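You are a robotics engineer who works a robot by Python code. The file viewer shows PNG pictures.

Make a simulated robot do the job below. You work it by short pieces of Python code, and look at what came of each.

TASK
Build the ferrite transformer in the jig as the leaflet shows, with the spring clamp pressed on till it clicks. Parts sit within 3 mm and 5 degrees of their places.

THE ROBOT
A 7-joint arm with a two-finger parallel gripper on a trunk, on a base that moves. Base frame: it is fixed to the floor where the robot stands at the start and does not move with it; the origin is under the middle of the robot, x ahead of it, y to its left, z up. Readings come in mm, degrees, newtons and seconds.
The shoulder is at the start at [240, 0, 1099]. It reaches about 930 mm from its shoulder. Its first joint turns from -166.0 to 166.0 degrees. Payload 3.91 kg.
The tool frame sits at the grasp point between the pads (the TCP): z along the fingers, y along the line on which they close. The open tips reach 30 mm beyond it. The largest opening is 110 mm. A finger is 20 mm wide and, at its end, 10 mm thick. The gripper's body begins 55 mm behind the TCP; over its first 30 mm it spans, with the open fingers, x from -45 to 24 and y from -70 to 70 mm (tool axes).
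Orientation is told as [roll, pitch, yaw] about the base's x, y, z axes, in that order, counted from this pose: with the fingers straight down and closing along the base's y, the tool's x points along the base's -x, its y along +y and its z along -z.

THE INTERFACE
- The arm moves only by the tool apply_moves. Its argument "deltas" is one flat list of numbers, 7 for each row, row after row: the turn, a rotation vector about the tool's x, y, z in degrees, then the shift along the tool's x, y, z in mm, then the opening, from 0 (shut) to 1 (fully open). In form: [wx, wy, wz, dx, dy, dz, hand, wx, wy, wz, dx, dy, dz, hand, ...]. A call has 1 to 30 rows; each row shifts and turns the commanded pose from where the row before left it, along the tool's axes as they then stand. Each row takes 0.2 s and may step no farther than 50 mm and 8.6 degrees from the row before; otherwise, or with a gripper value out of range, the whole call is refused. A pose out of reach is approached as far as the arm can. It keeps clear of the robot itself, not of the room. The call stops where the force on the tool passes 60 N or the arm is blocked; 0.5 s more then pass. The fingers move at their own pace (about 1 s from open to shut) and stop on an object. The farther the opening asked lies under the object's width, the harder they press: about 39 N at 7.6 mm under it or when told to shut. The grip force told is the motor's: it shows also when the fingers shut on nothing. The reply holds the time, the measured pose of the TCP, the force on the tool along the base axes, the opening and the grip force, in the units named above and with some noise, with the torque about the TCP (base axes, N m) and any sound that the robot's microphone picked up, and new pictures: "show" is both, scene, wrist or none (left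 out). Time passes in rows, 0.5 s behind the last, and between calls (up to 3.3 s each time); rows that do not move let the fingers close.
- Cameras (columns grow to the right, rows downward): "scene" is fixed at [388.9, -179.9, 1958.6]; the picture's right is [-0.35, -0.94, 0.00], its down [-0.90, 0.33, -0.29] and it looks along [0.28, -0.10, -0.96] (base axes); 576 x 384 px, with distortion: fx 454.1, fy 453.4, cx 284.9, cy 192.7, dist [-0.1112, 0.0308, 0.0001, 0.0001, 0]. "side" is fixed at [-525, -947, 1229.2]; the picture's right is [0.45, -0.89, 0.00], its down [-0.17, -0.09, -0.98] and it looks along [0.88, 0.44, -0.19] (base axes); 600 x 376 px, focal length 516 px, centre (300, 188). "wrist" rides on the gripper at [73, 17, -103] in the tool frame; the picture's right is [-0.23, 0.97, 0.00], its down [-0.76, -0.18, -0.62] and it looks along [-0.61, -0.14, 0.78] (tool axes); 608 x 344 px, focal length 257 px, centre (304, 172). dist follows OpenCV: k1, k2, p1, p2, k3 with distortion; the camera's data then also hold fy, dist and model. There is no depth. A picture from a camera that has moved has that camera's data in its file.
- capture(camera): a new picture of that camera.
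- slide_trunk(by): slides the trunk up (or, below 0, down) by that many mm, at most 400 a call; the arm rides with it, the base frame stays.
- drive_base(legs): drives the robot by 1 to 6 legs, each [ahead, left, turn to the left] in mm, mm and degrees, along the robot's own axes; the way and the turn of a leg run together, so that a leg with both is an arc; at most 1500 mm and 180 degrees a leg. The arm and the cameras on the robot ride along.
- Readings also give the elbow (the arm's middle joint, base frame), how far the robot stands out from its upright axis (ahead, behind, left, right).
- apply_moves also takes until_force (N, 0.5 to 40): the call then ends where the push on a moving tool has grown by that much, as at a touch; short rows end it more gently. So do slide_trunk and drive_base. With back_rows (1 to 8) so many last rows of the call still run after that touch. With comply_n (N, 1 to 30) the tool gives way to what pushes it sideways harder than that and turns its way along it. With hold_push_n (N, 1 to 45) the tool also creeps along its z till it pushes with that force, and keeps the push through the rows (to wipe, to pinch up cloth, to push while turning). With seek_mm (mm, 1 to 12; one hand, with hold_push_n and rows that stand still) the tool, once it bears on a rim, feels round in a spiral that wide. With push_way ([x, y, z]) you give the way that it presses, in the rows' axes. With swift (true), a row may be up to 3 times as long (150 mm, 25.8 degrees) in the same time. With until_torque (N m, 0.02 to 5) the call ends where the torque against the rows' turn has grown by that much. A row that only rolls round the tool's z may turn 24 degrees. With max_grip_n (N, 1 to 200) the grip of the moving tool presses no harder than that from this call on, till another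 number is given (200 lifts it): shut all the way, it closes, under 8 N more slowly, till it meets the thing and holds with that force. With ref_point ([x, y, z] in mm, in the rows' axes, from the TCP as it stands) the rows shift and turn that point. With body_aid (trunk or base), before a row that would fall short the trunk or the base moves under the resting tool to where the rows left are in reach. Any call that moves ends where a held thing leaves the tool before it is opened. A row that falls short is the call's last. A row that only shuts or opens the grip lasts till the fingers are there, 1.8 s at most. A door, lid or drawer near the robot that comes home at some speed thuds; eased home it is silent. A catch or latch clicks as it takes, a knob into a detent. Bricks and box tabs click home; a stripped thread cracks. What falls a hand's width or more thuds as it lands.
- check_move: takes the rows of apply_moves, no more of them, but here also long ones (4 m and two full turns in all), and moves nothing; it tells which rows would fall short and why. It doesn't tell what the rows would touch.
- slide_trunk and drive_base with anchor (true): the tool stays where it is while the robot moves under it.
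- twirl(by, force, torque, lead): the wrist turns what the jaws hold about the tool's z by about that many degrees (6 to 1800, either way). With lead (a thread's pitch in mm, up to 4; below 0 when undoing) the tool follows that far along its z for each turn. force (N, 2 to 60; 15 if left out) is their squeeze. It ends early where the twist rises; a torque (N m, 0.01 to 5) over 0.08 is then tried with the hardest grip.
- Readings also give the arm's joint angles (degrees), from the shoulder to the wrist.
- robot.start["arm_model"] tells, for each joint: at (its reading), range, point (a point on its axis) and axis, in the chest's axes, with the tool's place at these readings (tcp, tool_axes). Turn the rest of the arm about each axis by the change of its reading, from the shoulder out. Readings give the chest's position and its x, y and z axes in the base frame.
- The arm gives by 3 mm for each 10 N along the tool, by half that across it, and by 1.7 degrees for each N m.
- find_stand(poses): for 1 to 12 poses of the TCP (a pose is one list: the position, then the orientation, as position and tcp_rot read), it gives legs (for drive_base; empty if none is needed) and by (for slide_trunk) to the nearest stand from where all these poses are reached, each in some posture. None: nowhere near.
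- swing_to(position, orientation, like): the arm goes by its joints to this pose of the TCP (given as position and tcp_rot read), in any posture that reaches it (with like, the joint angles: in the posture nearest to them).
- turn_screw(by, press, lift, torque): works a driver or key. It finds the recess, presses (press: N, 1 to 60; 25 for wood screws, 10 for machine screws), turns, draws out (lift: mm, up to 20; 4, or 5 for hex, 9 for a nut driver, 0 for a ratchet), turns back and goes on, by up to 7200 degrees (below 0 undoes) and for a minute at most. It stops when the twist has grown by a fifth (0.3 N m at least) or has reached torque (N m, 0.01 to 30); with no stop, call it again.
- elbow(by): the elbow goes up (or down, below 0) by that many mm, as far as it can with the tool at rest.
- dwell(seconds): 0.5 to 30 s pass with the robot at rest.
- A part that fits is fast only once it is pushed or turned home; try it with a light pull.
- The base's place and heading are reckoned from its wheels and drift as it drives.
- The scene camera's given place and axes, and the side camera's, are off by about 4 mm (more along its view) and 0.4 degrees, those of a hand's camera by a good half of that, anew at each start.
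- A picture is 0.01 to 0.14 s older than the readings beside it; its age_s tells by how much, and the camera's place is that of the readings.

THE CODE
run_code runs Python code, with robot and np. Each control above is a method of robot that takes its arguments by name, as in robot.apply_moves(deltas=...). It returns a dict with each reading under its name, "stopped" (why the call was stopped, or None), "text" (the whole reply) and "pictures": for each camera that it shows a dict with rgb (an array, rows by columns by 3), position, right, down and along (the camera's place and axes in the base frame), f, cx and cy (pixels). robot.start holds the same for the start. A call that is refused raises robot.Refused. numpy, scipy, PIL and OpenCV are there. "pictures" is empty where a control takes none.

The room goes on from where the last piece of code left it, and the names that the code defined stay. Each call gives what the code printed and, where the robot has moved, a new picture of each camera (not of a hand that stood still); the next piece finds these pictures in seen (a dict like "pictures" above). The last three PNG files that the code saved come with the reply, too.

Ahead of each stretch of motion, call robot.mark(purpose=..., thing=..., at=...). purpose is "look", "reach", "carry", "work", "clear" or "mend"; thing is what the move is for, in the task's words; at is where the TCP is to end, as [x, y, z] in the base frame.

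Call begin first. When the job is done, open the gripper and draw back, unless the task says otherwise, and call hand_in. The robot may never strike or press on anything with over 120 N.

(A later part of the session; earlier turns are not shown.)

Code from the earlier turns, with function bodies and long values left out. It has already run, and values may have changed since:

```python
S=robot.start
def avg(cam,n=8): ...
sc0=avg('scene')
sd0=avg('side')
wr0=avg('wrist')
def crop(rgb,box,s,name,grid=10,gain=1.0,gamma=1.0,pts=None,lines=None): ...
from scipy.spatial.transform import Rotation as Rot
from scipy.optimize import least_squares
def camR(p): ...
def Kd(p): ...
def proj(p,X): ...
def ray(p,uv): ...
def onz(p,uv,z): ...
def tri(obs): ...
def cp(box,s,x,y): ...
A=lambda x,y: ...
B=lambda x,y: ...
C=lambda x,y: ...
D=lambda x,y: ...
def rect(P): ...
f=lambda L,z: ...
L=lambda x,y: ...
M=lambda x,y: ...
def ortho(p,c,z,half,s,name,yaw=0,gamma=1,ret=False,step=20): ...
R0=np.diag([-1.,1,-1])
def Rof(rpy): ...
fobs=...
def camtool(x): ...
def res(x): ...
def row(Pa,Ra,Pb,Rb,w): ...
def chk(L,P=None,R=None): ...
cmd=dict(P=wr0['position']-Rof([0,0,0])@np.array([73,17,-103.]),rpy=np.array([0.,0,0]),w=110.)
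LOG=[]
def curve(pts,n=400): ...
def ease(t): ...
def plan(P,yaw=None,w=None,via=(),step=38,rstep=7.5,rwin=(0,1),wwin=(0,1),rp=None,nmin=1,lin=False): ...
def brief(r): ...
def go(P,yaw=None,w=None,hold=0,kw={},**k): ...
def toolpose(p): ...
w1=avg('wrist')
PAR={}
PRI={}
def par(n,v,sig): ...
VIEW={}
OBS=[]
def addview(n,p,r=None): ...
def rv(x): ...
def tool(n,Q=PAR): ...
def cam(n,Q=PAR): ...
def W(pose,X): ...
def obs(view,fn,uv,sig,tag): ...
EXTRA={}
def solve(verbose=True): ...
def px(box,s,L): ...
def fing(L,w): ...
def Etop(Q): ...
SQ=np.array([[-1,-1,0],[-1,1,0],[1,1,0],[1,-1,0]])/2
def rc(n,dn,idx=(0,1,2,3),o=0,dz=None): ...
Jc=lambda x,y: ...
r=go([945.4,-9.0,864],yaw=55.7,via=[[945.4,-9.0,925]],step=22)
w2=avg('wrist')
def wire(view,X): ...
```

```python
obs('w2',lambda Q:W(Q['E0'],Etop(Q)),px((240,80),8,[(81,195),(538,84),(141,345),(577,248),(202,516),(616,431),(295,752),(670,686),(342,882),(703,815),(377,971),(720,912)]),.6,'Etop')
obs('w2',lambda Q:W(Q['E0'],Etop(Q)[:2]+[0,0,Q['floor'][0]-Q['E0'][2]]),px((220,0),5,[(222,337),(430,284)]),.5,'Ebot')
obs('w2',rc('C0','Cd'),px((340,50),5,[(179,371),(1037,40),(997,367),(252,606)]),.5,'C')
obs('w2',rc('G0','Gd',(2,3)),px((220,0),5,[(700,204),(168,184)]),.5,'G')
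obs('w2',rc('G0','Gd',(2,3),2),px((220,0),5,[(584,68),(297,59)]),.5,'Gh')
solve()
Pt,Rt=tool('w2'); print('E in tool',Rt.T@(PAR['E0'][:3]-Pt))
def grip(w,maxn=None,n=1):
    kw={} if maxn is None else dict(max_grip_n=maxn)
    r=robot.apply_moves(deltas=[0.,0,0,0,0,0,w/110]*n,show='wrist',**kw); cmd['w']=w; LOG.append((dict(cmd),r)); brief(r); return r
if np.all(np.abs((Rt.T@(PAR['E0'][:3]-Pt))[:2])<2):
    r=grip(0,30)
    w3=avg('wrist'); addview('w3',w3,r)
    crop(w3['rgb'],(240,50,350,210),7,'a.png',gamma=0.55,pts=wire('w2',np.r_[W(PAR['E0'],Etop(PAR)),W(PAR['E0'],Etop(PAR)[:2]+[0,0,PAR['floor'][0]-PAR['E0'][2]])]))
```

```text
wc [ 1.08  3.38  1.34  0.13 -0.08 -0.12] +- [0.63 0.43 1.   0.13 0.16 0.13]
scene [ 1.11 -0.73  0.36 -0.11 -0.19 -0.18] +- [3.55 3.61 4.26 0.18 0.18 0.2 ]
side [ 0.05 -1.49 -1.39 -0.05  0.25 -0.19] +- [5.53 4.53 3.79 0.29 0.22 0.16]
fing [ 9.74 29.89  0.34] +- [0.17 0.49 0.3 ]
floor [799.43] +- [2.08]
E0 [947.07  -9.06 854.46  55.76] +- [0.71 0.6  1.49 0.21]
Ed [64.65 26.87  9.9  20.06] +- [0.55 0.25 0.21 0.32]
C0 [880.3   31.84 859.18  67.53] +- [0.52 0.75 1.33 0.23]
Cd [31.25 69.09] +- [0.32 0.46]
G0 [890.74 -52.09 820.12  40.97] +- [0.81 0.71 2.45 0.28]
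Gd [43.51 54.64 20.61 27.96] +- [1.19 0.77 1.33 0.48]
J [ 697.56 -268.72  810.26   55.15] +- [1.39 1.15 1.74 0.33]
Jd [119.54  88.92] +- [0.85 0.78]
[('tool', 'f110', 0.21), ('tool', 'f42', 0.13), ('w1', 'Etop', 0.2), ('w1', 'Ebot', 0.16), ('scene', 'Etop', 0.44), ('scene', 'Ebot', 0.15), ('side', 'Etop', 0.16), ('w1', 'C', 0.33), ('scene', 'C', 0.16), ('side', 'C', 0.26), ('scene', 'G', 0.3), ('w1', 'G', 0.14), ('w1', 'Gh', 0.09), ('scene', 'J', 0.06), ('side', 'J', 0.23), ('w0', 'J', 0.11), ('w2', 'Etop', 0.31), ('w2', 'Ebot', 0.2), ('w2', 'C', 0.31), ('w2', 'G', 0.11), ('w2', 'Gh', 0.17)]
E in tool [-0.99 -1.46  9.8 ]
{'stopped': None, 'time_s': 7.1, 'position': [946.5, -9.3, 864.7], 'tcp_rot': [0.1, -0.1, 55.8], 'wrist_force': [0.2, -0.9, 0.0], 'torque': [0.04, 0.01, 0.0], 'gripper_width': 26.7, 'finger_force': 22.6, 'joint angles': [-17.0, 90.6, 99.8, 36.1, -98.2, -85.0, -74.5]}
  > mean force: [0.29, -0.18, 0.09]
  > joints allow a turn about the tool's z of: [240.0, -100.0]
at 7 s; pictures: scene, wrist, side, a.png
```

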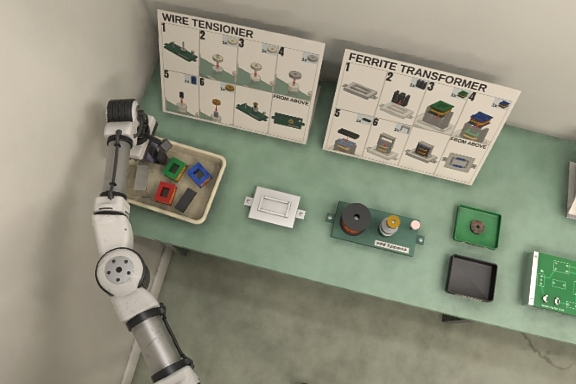

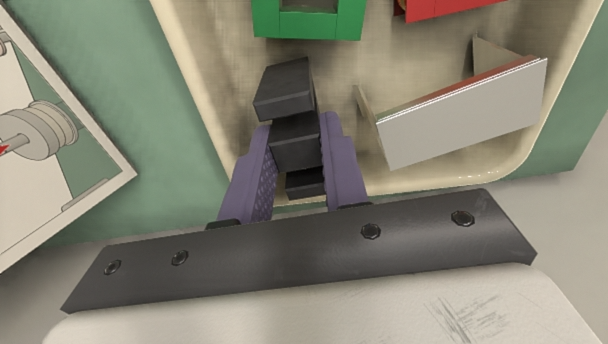

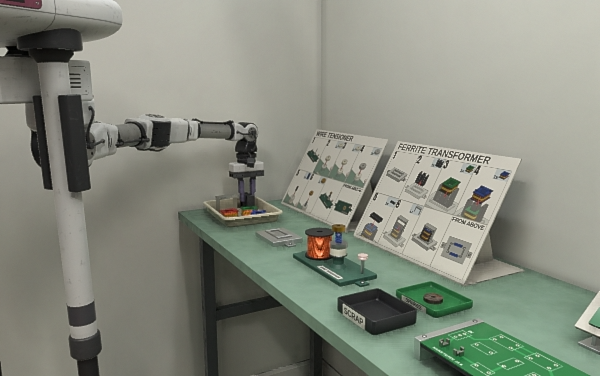

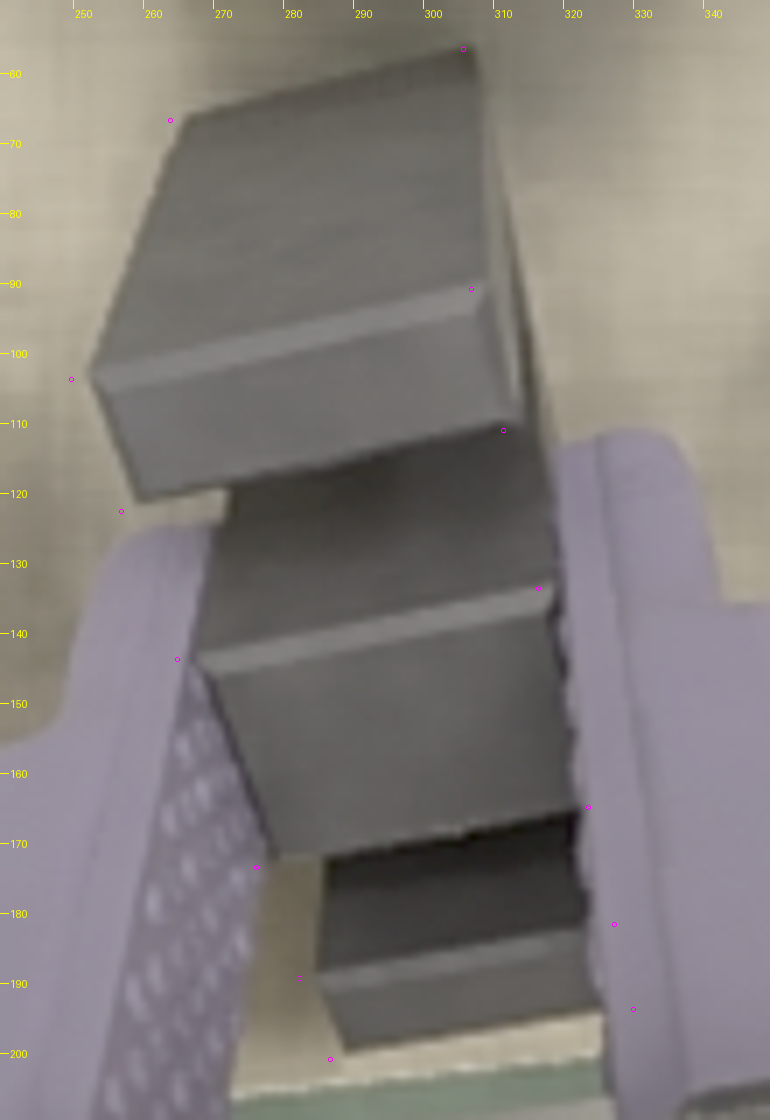

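```python
def addview(n,p,r=None):
    Pt,Rt=toolpose(p)
    if r is not None:
        Pt=(Pt+np.array(r['position']))/2; Rt=Rot.from_matrix([Rt,Rof(r['tcp_rot'])]).mean().as_matrix()
    VIEW[n]=dict(P=Pt,R=Rt,rgb=p['rgb'],cmd=dict(cmd)); par('v_'+n,[0]*6,[.4]*3+[.08]*3)
robot.mark(purpose='carry',thing='E core',at=[697,-269.5,875])
r=go([697,-269.5,905],yaw=55.2,via=[[945.4,-9,950],[697,-269.5,950]],step=36,hold=0)
w4=avg('wrist'); addview('w4',w4,r)
crop(w4['rgb'],(205,0,385,180),7,'a.png',gamma=1.0,pts=wire('w4',rc('J','Jd')(PAR)))
```

```text
{'stopped': None, 'time_s': 11.0, 'position': [696.7, -267.1, 903.8], 'tcp_rot': [0.0, 0.2, 55.4], 'wrist_force': [-0.4, 0.8, -3.4], 'torque': [0.01, 0.0, -0.01], 'gripper_width': 26.7, 'finger_force': 27.0, 'joint angles': [-17.2, 102.2, 99.6, 97.0, -101.3, -79.1, -133.0]}
  > joints allow a turn about the tool's z of: [300.0, -50.0]
  cmd [ 697.  -269.5  905. ] [ 0.   0.  55.2]  from cam [ 696.66 -269.55  902.51] [ 0.02  0.3  55.34]
at 11 s; pictures: scene, wrist, side, a.png
```

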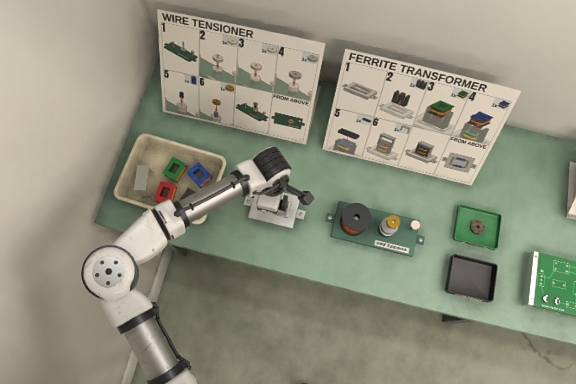

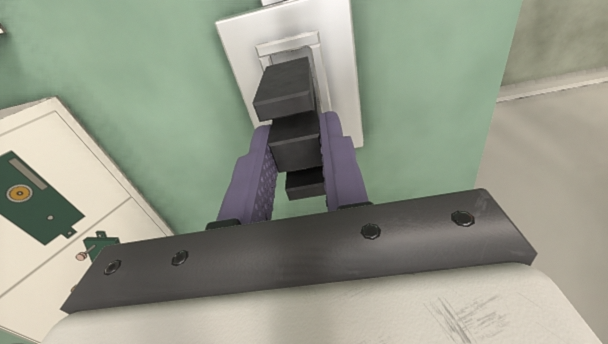

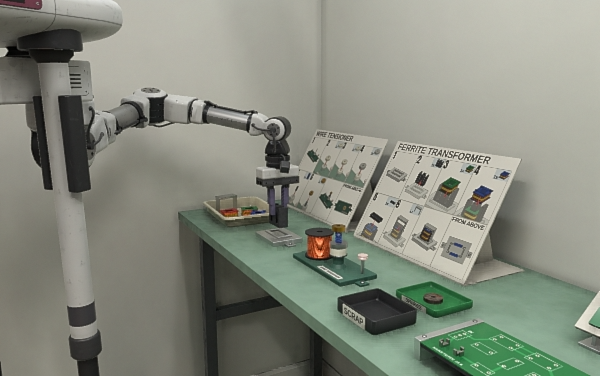

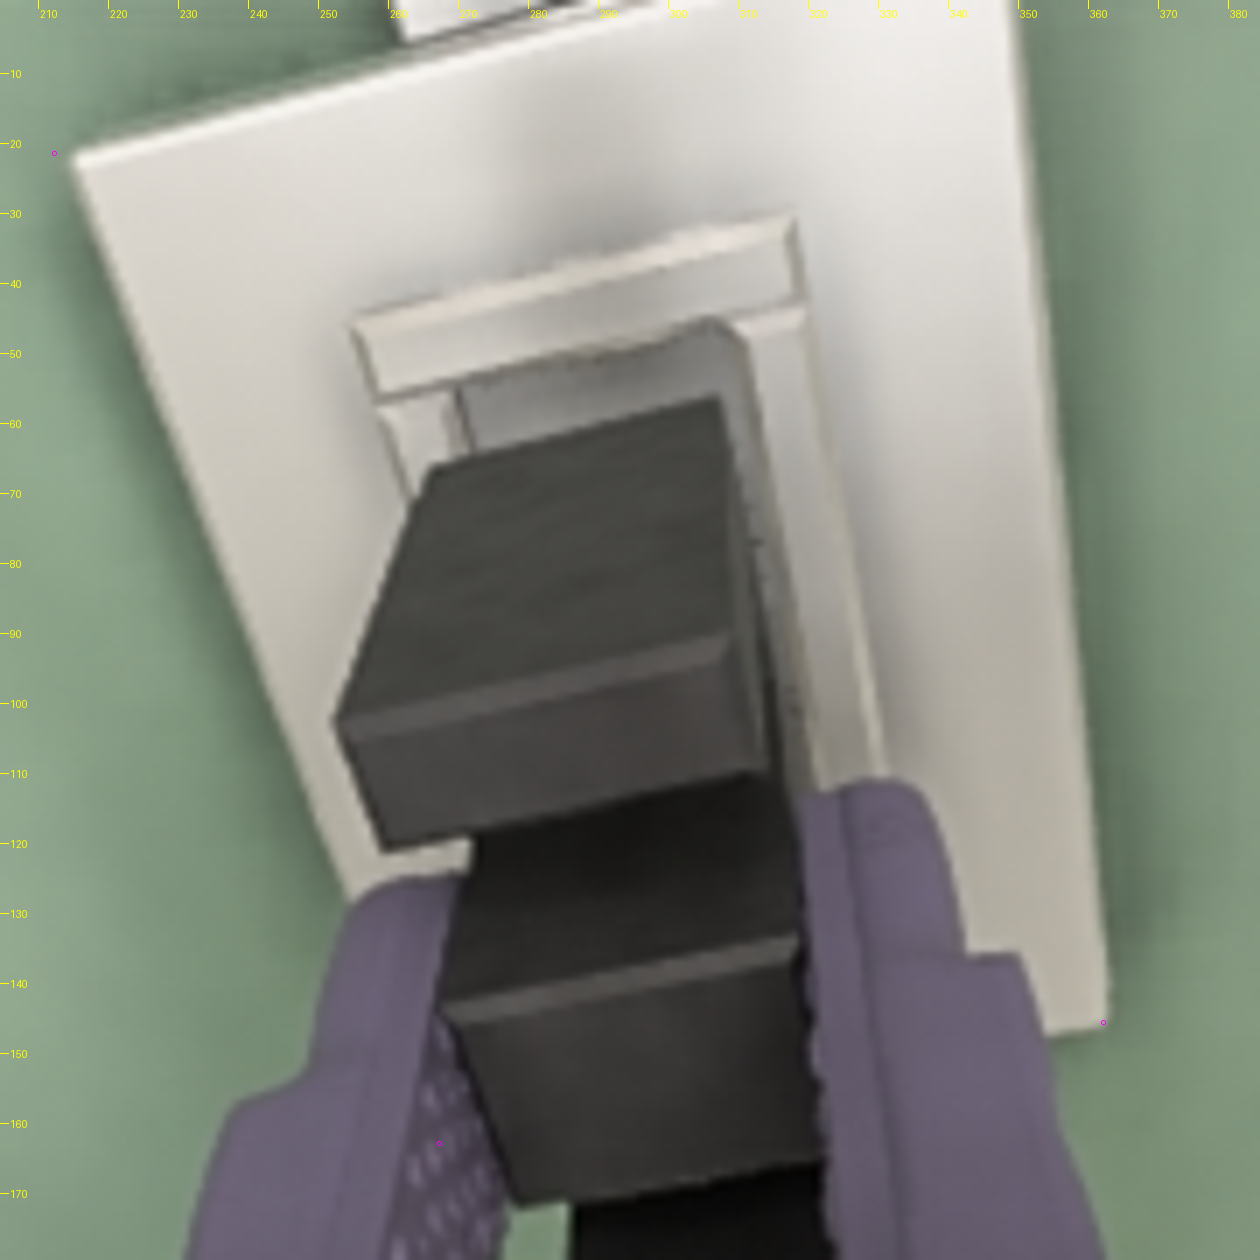

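```python
AM=S['arm_model']
def fk(r):
    q=np.radians(np.array(r['joint angles'])-AM['at']); T=np.eye(4)
    for a,p,t in zip(AM['axis'],AM['point'],q):
        a=np.array(a)/np.linalg.norm(a); M=np.eye(4); M[:3,:3]=Rot.from_rotvec(a*t).as_matrix(); M[:3,3]=p-M[:3,:3]@p; T=T@M
    Cc=np.array(r['chest axes']).T
    return Cc@(T[:3,:3]@AM['tcp']+T[:3,3])+r['chest position'], Rot.from_matrix(Cc@T[:3,:3]@np.array(AM['tool_axes']).T@R0).as_euler('xyz',degrees=True)
for c,q in LOG:
    a=fk(q); print(c['P'],'fk',a[0]-c['P'],a[1]-c['rpy'],'pos',np.array(q['position'])-c['P'],'cam',toolpose(q['pictures']['wrist'])[0]-c['P'])
def lobs(view,fn,pts,sig,tag):
    pts=np.array(pts,float)
    def e(Q):
        a,b=proj(cam(view,Q),fn(Q)); t=(b-a)/np.linalg.norm(b-a); return ((pts-a)@[-t[1],t[0]])/sig
    EXTRA[view+tag]=e
for n in PRI:
    if n.startswith('v_'): PRI[n]=(PRI[n][0],np.array([.6]*3+[.08]*3))
b4=lambda L:px((205,0),7,L)
obs('w4',rc('J','Jd',(0,2)),b4([(70,155),(1112,1028)]),.5,'J')
lobs('w4',rc('J','Jd',(0,1)),b4([(640,0)]),.7,'Ja'); lobs('w4',rc('J','Jd',(1,2)),b4([(1015,3),(1068,600)]),.5,'Jb'); lobs('w4',rc('J','Jd',(0,3)),b4([(345,895),(233,600)]),.5,'Jc')
par('Pd',[79,41],[10,10])
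obs('w4',rc('J','Pd',(0,1)),b4([(345,315),(795,211)]),.5,'P')
lobs('w4',rc('J','Pd',(1,2)),b4([(889,770)]),.5,'Pb')
obs('scene',rc('J','Pd'),[Jc(862,385),Jc(795,642),Jc(303,522),Jc(378,262)],.6,'P')
par('E1',[697,-269,895,55],[20]*4)
obs('w4',lambda Q:W(Q['E1'],Etop(Q)[:7]),b4([(331,719),(731,628),(381,855),(767,768),(436,1005),(800,932),(518,1209)]),.6,'Etop')
obs('w4',lambda Q:W(Q['E1'],Etop(Q)[:2]+[0,0,Q['floor'][0]-Q['E0'][2]]),b4([(428,468),(720,394)]),.5,'Ebot')
EXTRA['Ecent']=lambda Q:(tool('w4',Q)[1].T@(Q['E1'][:3]-tool('w4',Q)[0]))[1]/.3
solve()
print('offset',PAR['J']-PAR['E1'],'tool',tool('w4')[0]); Pt,Rt=tool('w4'); print('E in tool',Rt.T@(PAR['E1'][:3]-Pt))
print({k:np.round(e(PAR),1) for k,e in EXTRA.items()})
```

```text
[930.  -6. 945.] fk [-1.36 -0.84 -1.08] [0.29 0.01 0.19] pos [ 0.1 -0.3 -1. ] cam [ 0.58 -1.13 -0.91]
[945.4  -9.  864. ] fk [-1.44  0.66  0.84] [ 0.27 -0.04  0.22] pos [ 1.  -0.2  0.6] cam [-0.71  0.12 -0.26]
[945.4  -9.  864. ] fk [-1.64  0.04  0.75] [ 0.29 -0.02  0.12] pos [ 1.1 -0.3  0.7] cam [-0.67  0.   -0.15]
[ 697.  -269.5  905. ] fk [-1.56  0.94 -1.37] [0.05 0.17 0.11] pos [-0.3  2.4 -1.2] cam [-0.34 -0.05 -2.49]
wc [ 1.04  3.37  1.21  0.12 -0.04 -0.13] +- [0.6  0.35 0.95 0.1  0.15 0.11]
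scene [ 0.99 -0.53 -0.45 -0.07 -0.19 -0.3 ] +- [3.46 3.58 3.11 0.17 0.18 0.13]
side [ 0.06 -0.34 -1.25 -0.01  0.27 -0.22] +- [5.47 4.04 3.72 0.28 0.22 0.15]
fing [ 9.74 29.89  0.37] +- [0.17 0.49 0.29]
floor [800.1] +- [1.9]
E0 [946.79  -9.15 854.93  55.76] +- [0.73 0.65 1.41 0.2 ]
Ed [64.5  26.81  9.89 19.88] +- [0.53 0.23 0.18 0.28]
C0 [880.19  31.71 859.59  67.52] +- [0.58 0.79 1.31 0.22]
Cd [31.19 68.97] +- [0.32 0.47]
G0 [890.61 -52.07 820.37  40.97] +- [0.85 0.75 2.41 0.27]
Gd [43.5  54.62 20.61 27.95] +- [1.17 0.77 1.32 0.48]
J [ 697.34 -268.06  810.67   54.96] +- [0.7  0.65 1.37 0.19]
Jd [119.62  88.94] +- [0.63 0.52]
Pd [81.43 45.03] +- [0.71 0.55]
E1 [ 696.95 -268.2   893.75   55.84] +- [0.74 0.73 1.4  0.34]
[('tool', 'f110', 0.2), ('tool', 'f42', 0.13), ('w1', 'Etop', 0.2), ('w1', 'Ebot', 0.17), ('scene', 'Etop', 0.43), ('scene', 'Ebot', 0.13), ('side', 'Etop', 0.15), ('w1', 'C', 0.33), ('scene', 'C', 0.15), ('side', 'C', 0.29), ('scene', 'G', 0.32), ('w1', 'G', 0.15), ('w1', 'Gh', 0.09), ('scene', 'J', 0.11), ('side', 'J', 0.23), ('w0', 'J', 0.16), ('w2', 'Etop', 0.31), ('w2', 'Ebot', 0.21), ('w2', 'C', 0.31), ('w2', 'G', 0.12), ('w2', 'Gh', 0.18), ('w4', 'J', 0.57), ('w4', 'P', 0.59), ('scene', 'P', 0.47), ('w4', 'Etop', 0.24), ('w4', 'Ebot', 0.15)]
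offset [  0.38   0.14 -83.08  -0.87] tool [ 696.73 -268.44  903.12]
E in tool [-0.37 -0.05  9.37]
{'w4Ja': array([-0.5]), 'w4Jb': array([-0.5,  0.1]), 'w4Jc': array([0.3, 0.1]), 'w4Pb': array([0.3]), 'Ecent': np.float64(-0.2)}
at 11 s; pictures: none, as the robot has not moved
```

```python
r=go([697.4,-269.3,874.5],yaw=54.7,via=[[697.4,-269.3,895]],step=4,rwin=(0,.4),kw=dict(until_force=6))
w5=avg('wrist'); addview('w5',w5,r); print(fk(r))
crop(w5['rgb'],(205,0,385,180),7,'a.png',gamma=1.0,pts=wire('w5',np.r_[rc('J','Jd')(PAR),rc('J','Pd')(PAR)]))
sd=avg('side',4); crop(sd['rgb'],(240,185,320,255),12,'b.png',gamma=.7)
```

```text
{'stopped': "stopped in row 10: the force on the tool changed by as much as was asked; the commanded pose now lies on the row's line, as far along as the tool got", 'time_s': 13.6, 'position': [697.0, -270.1, 881.2], 'tcp_rot': [0.1, 0.2, 54.9], 'wrist_force': [-0.5, 0.8, -3.0], 'torque': [0.0, 0.02, 0.02], 'gripper_width': 26.7, 'finger_force': 27.4, 'joint angles': [-16.7, 100.7, 101.7, 96.9, -99.7, -77.3, -132.8]}
  > joints allow a turn about the tool's z of: [300.0, -40.0]
  > stopped in row 10: the force on the tool changed by as much as was asked; the commanded pose now lies on the row's line, as far along as the tool got
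  cmd [ 697.4 -269.3  874.5] [ 0.   0.  54.7]  from cam [ 697.6  -269.32  880.47] [ 0.07  0.32 54.72]
(array([ 695.28, -268.68,  880.98]), array([ 0.19,  0.16, 54.81]))
at 14 s; pictures: scene, wrist, side, a.png, b.png
```

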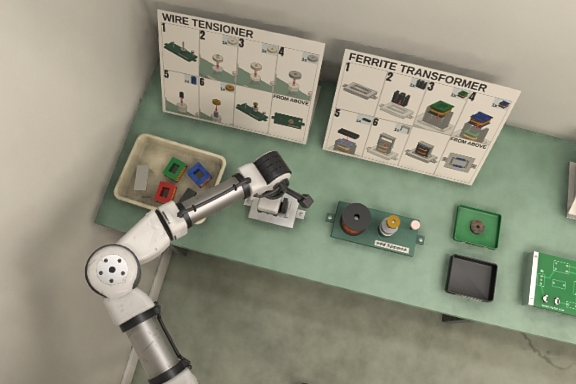

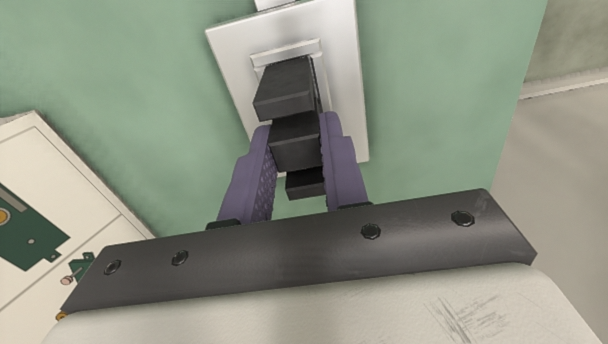

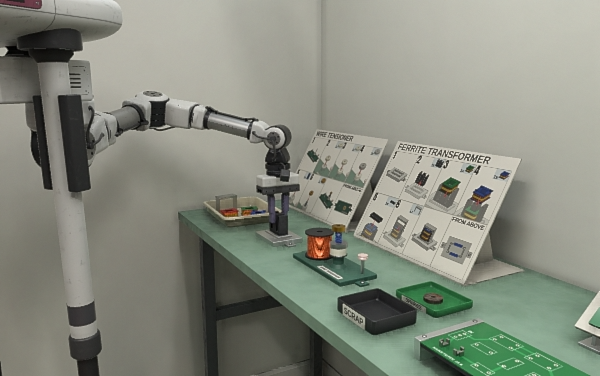

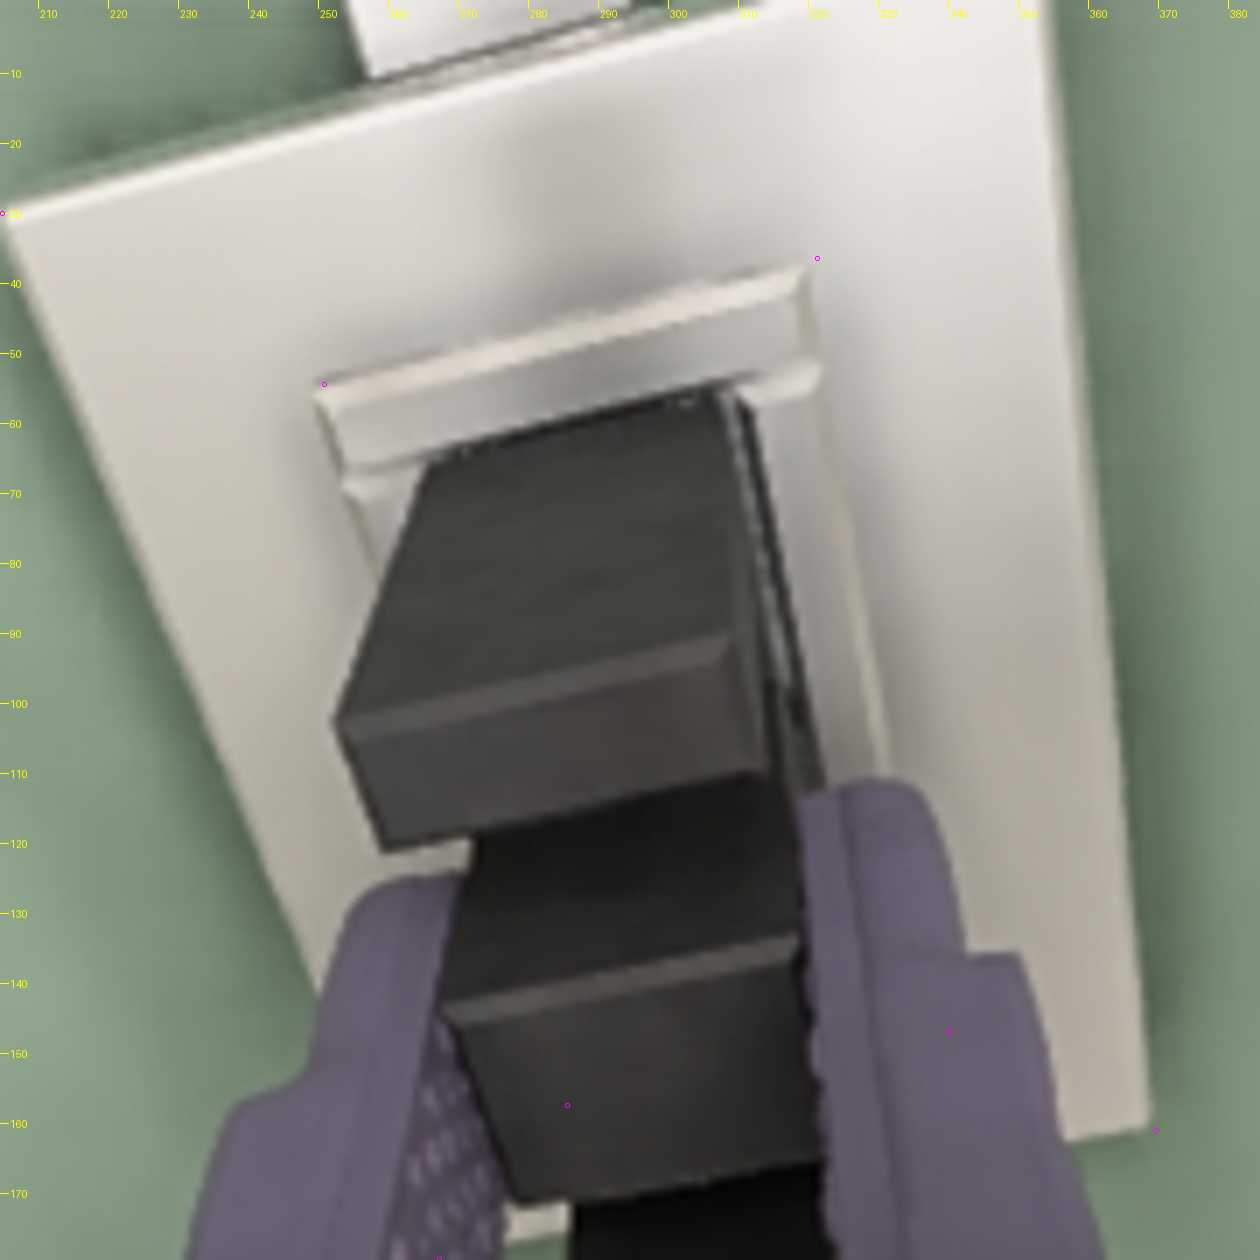

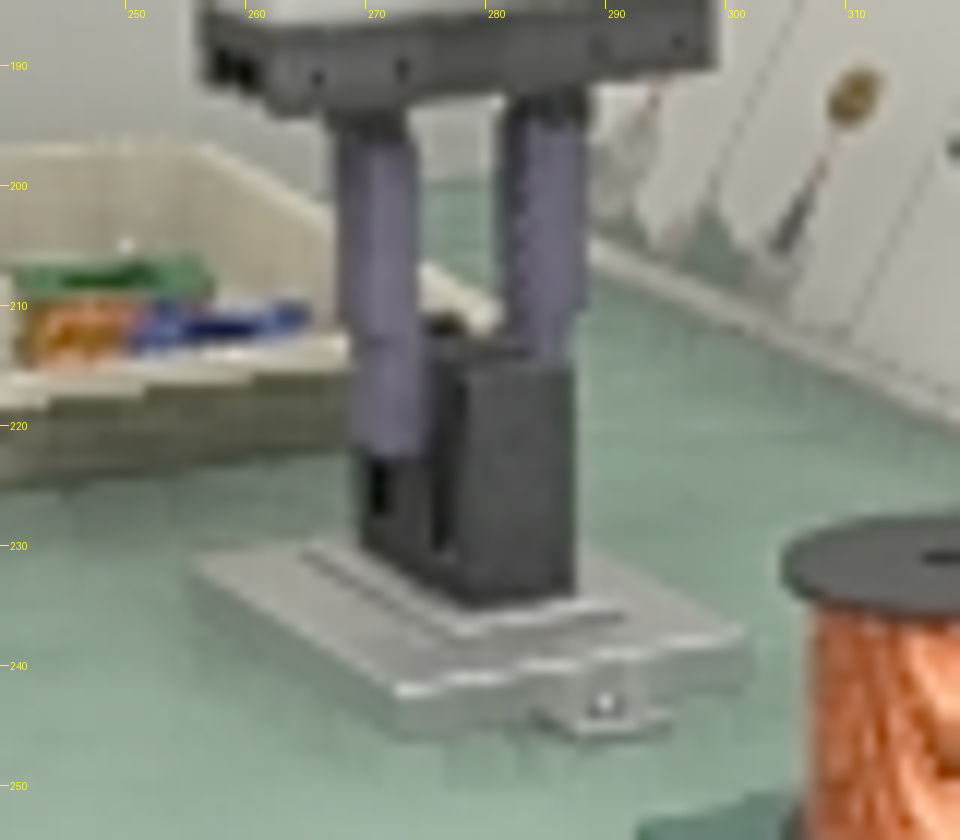

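```python
crop(w5['rgb'],(240,28,340,120),13,'a.png',gamma=0.9)
crop(w4['rgb'],(240,22,340,114),13,'b.png',gamma=1.3)
obs('w5',rc('J','Jd',(0,2)),b4([(2,213),(1152,1128)]),.5,'J')
lobs('w5',rc('J','Jd',(0,1)),b4([(770,0)]),.7,'Ja'); lobs('w5',rc('J','Jd',(1,2)),b4([(1055,3),(1107,600)]),.5,'Jb'); lobs('w5',rc('J','Jd',(0,3)),b4([(315,988),(155,600)]),.5,'Jc')
obs('w5',rc('J','Pd',(0,1)),b4([(308,383),(803,260)]),.5,'P')
lobs('w5',rc('J','Pd',(1,2)),b4([(892,770)]),.5,'Pb')
solve()
Pt4,Rt4=tool('w4'); Eh=Rt4.T@(W(PAR['E1'],Etop(PAR)[[0,1,11,10]]+[0,0,PAR['floor'][0]-PAR['E0'][2]])-Pt4).T
Pt,Rt=tool('w5'); X=(Pt[:,None]+Rt@Eh).T
def inv(pose,X): return W(np.r_[0,0,0,-pose[3]],np.atleast_2d(X)-pose[:3])
print(Pt,inv(PAR['J'],X))
```

```text
wc [ 1.02  3.38  1.21  0.13 -0.03 -0.16] +- [0.59 0.34 0.95 0.1  0.15 0.1 ]
scene [ 0.98 -0.51 -0.28 -0.09 -0.2  -0.25] +- [3.45 3.58 2.9  0.17 0.18 0.12]
side [ 0.01 -0.96 -1.27 -0.03  0.25 -0.21] +- [5.44 3.99 3.7  0.27 0.22 0.15]
fing [ 9.74 29.89  0.36] +- [0.17 0.49 0.29]
floor [800.13] +- [1.87]
E0 [946.83  -9.21 854.95  55.8 ] +- [0.73 0.65 1.4  0.2 ]
Ed [64.5  26.81  9.89 19.88] +- [0.53 0.23 0.18 0.28]
C0 [880.21  31.6  859.6   67.55] +- [0.57 0.78 1.3  0.22]
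Cd [31.18 68.94] +- [0.32 0.46]
G0 [890.65 -52.18 820.49  41.  ] +- [0.85 0.75 2.4  0.26]
Gd [43.53 54.58 20.65 27.93] +- [1.17 0.76 1.32 0.47]
J [ 697.67 -268.43  810.61   54.94] +- [0.55 0.52 1.26 0.15]
Jd [119.43  89.25] +- [0.59 0.48]
Pd [81.49 44.83] +- [0.56 0.44]
E1 [ 697.21 -268.52  893.88   55.88] +- [0.64 0.63 1.36 0.34]
[('tool', 'f110', 0.2), ('tool', 'f42', 0.12), ('w1', 'Etop', 0.2), ('w1', 'Ebot', 0.16), ('scene', 'Etop', 0.44), ('scene', 'Ebot', 0.13), ('side', 'Etop', 0.16), ('w1', 'C', 0.33), ('scene', 'C', 0.15), ('side', 'C', 0.27), ('scene', 'G', 0.31), ('w1', 'G', 0.15), ('w1', 'Gh', 0.09), ('scene', 'J', 0.13), ('side', 'J', 0.22), ('w0', 'J', 0.18), ('w2', 'Etop', 0.31), ('w2', 'Ebot', 0.21), ('w2', 'C', 0.31), ('w2', 'G', 0.12), ('w2', 'Gh', 0.18), ('w4', 'J', 0.61), ('w4', 'P', 0.62), ('scene', 'P', 0.46), ('w4', 'Etop', 0.24), ('w4', 'Ebot', 0.17), ('w5', 'J', 0.65), ('w5', 'P', 0.82)]
[ 697.15 -269.53  880.78] [[-33.02 -13.78   5.96]
 [-33.21  13.03   6.01]
 [ 31.29  13.47   6.01]
 [ 31.47 -13.34   5.97]]
at 14 s; pictures: a.png, b.png
```

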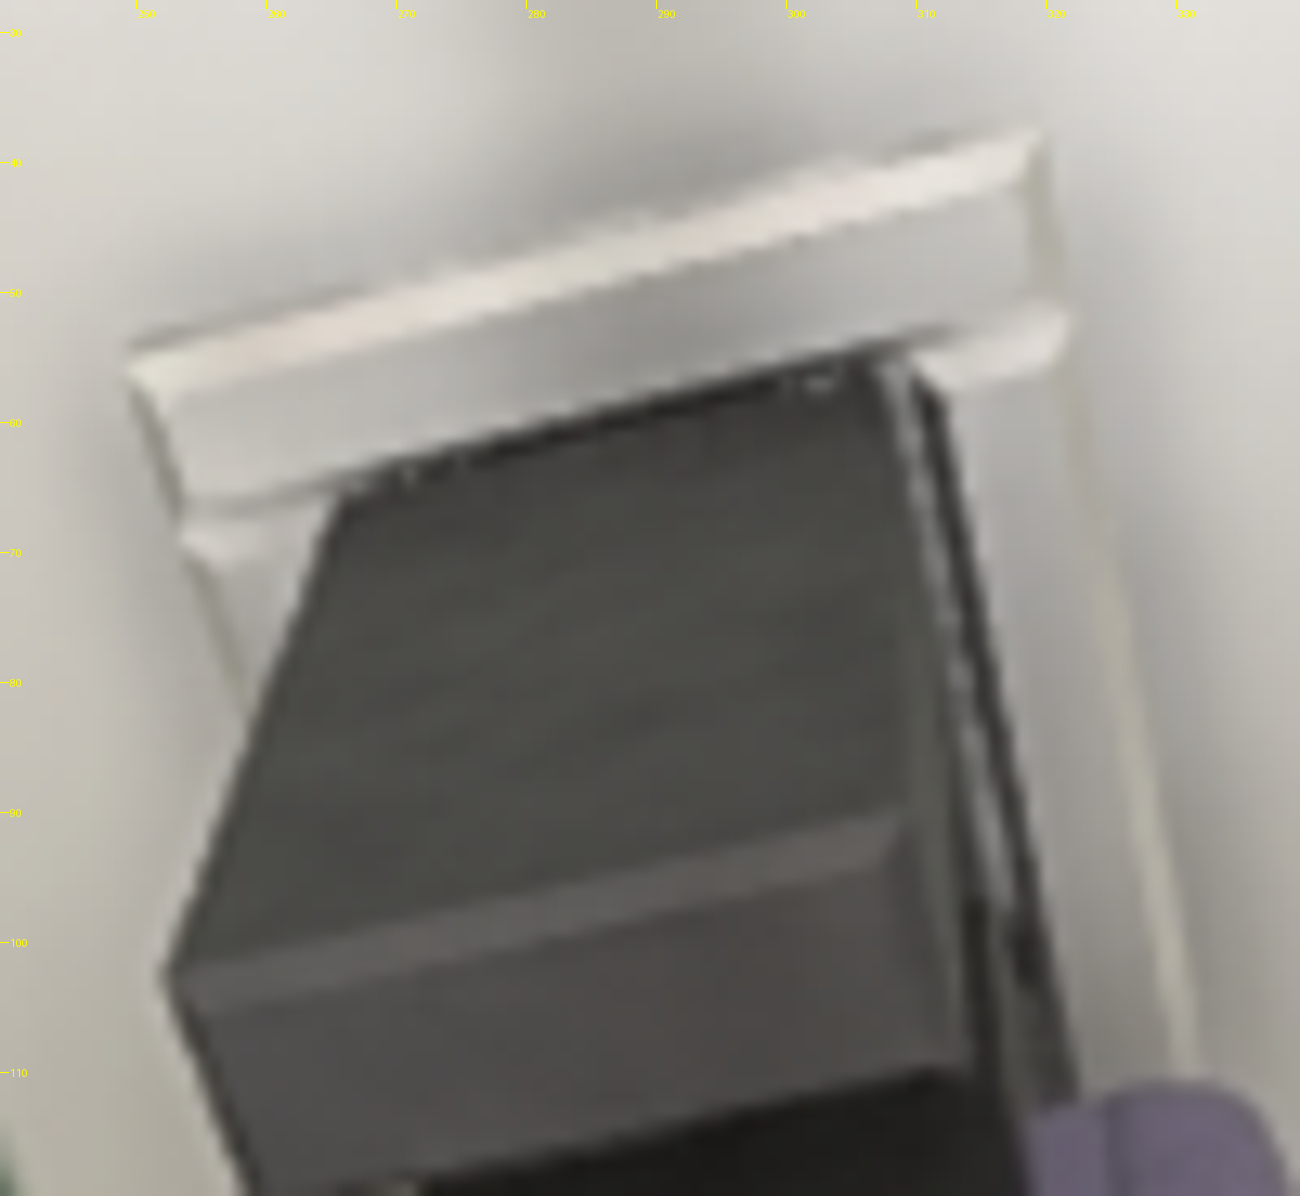

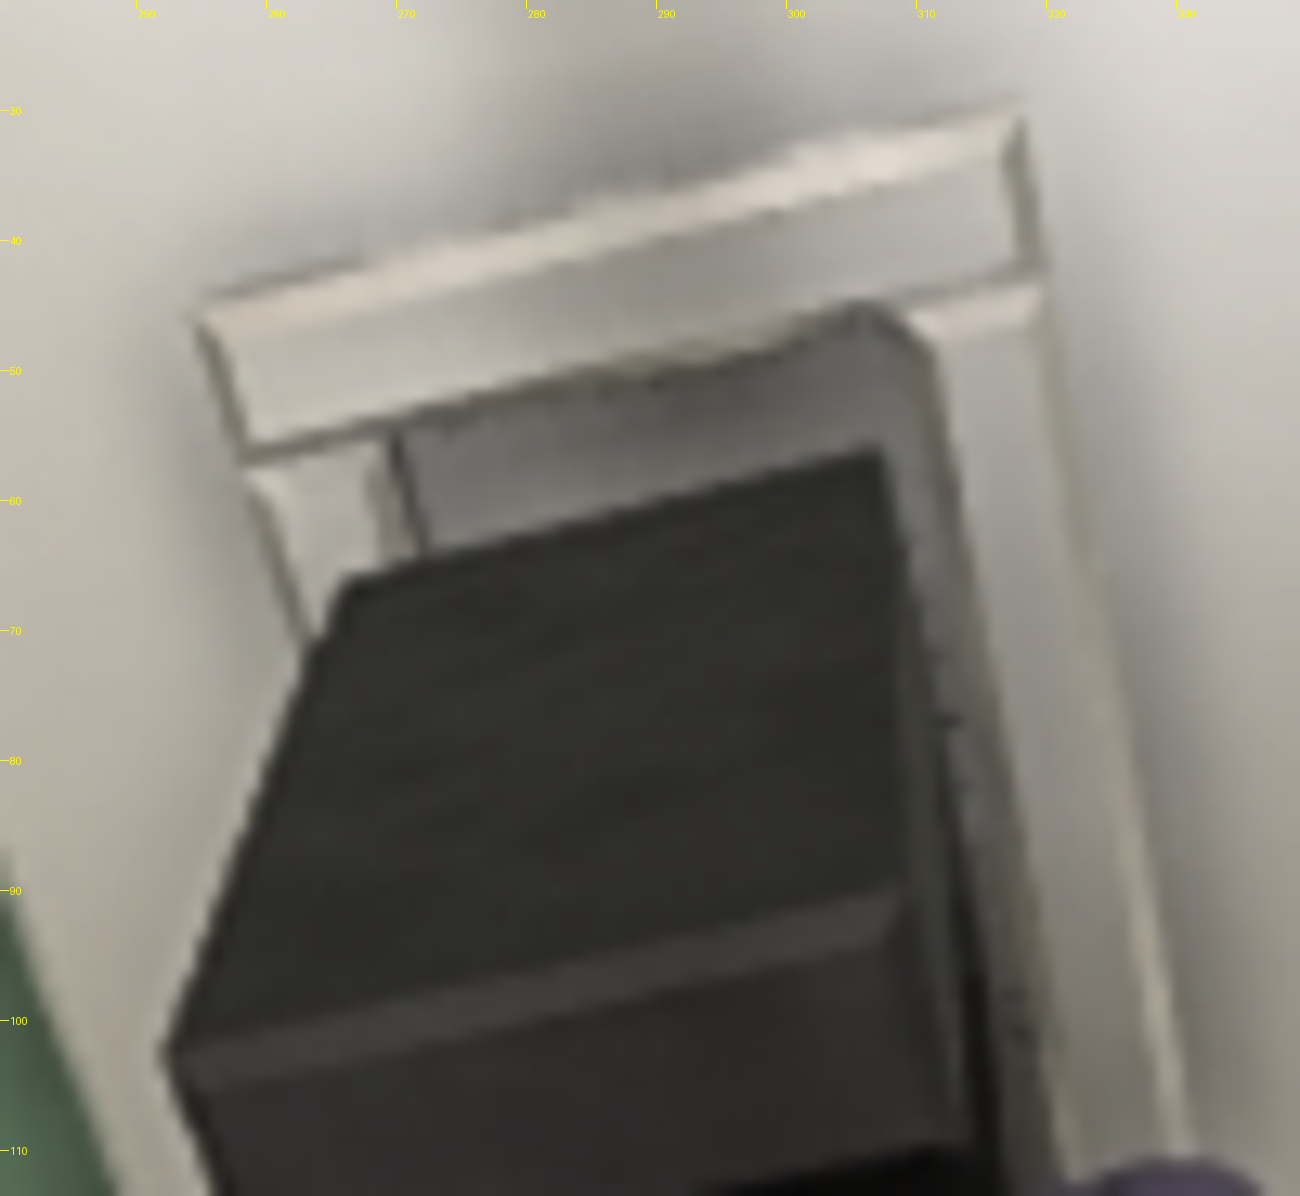

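```python
sd5=avg('side',8)
Et=(Pt[:,None]+Rt@Rt4.T@(W(PAR['E1'],Etop(PAR)[[0,1,11,10]])-Pt4).T).T
crop(sd5['rgb'],(252,205,306,250),24,'a.png',gamma=.8,pts=np.r_[wire('side',X),wire('side',Et),wire('side',np.r_[rc('J','Jd')(PAR),rc('J','Pd')(PAR)])])
crop(sd0['rgb'],(252,205,306,250),24,'b.png',gamma=.8,pts=np.r_[wire('side',X),wire('side',np.r_[rc('J','Jd')(PAR),rc('J','Pd')(PAR)])])
```

```text
at 14 s; pictures: a.png, b.png
```

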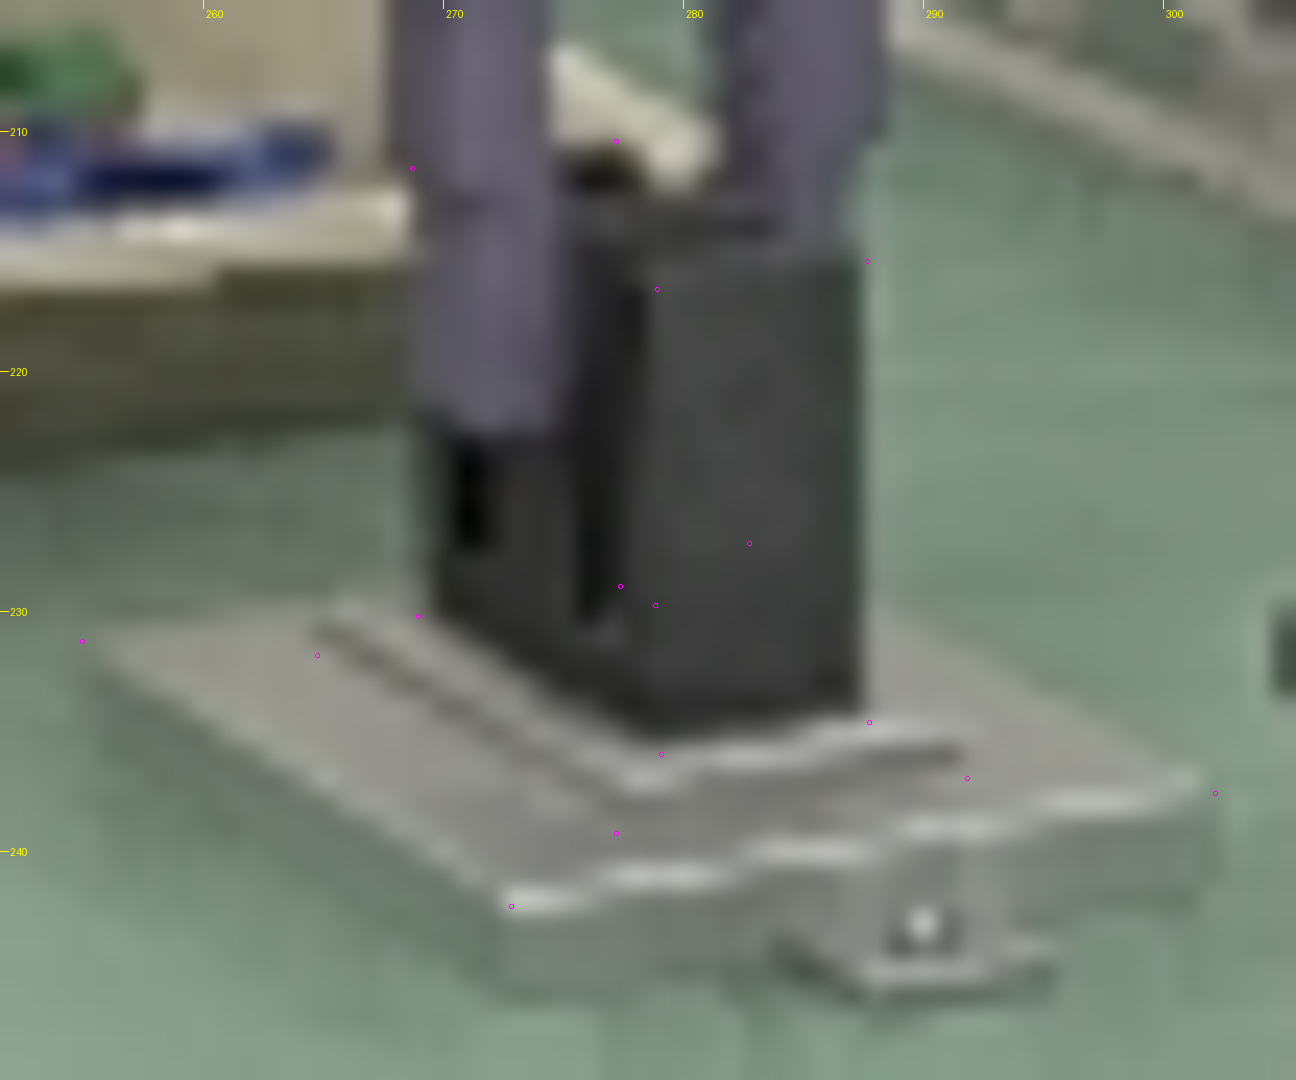

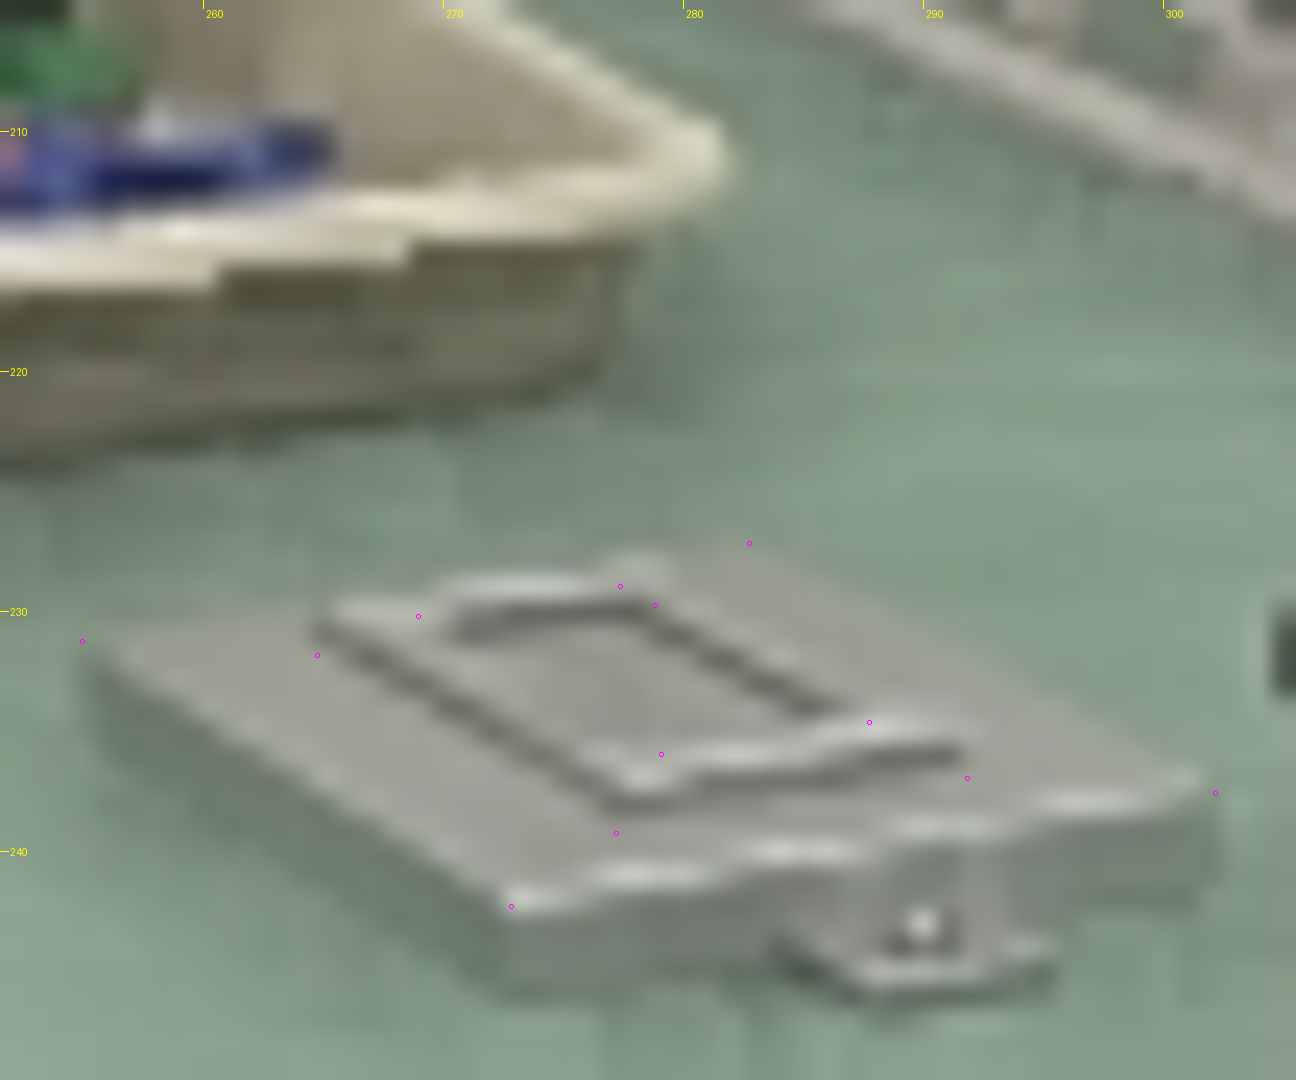

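```python
def exy(yaw): a=np.radians(yaw); return np.array([np.cos(a),np.sin(a),0]),np.array([-np.sin(a),np.cos(a),0])
ex,ey=exy(55); ez=np.array([0,0,1.])
cmd['P'][2]=881.7
Pn=cmd['P']+0.9*ex+0.6*ey
r=go(Pn-8.5*ez,via=[Pn,Pn-1*ez],step=1.3,kw=dict(until_force=7))
w6=avg('wrist'); addview('w6',w6,r); print(fk(r))
crop(w6['rgb'],(240,28,340,120),13,'a.png',gamma=0.9)
```

```text
{'stopped': "stopped in row 10: the force on the tool changed by as much as was asked; the commanded pose now lies on the row's line, as far along as the tool got", 'time_s': 16.1, 'position': [696.5, -267.4, 876.3], 'tcp_rot': [0.2, -0.2, 54.9], 'wrist_force': [0.1, 0.4, -1.7], 'torque': [0.01, 0.03, 0.01], 'gripper_width': 26.7, 'finger_force': 27.1, 'joint angles': [-16.6, 100.3, 102.0, 96.8, -99.1, -77.2, -133.0]}
  > joints allow a turn about the tool's z of: [300.0, -40.0]
  > stopped in row 10: the force on the tool changed by as much as was asked; the commanded pose now lies on the row's line, as far along as the tool got
  cmd [ 697.42 -268.22  873.2 ] [ 0.   0.  54.7]  from cam [ 697.09 -269.48  877.19] [ 0.11 -0.02 54.83]
(array([ 696.02, -268.18,  876.59]), array([ 0.16, -0.08, 54.93]))
at 16 s; pictures: scene, wrist, side, a.png
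```

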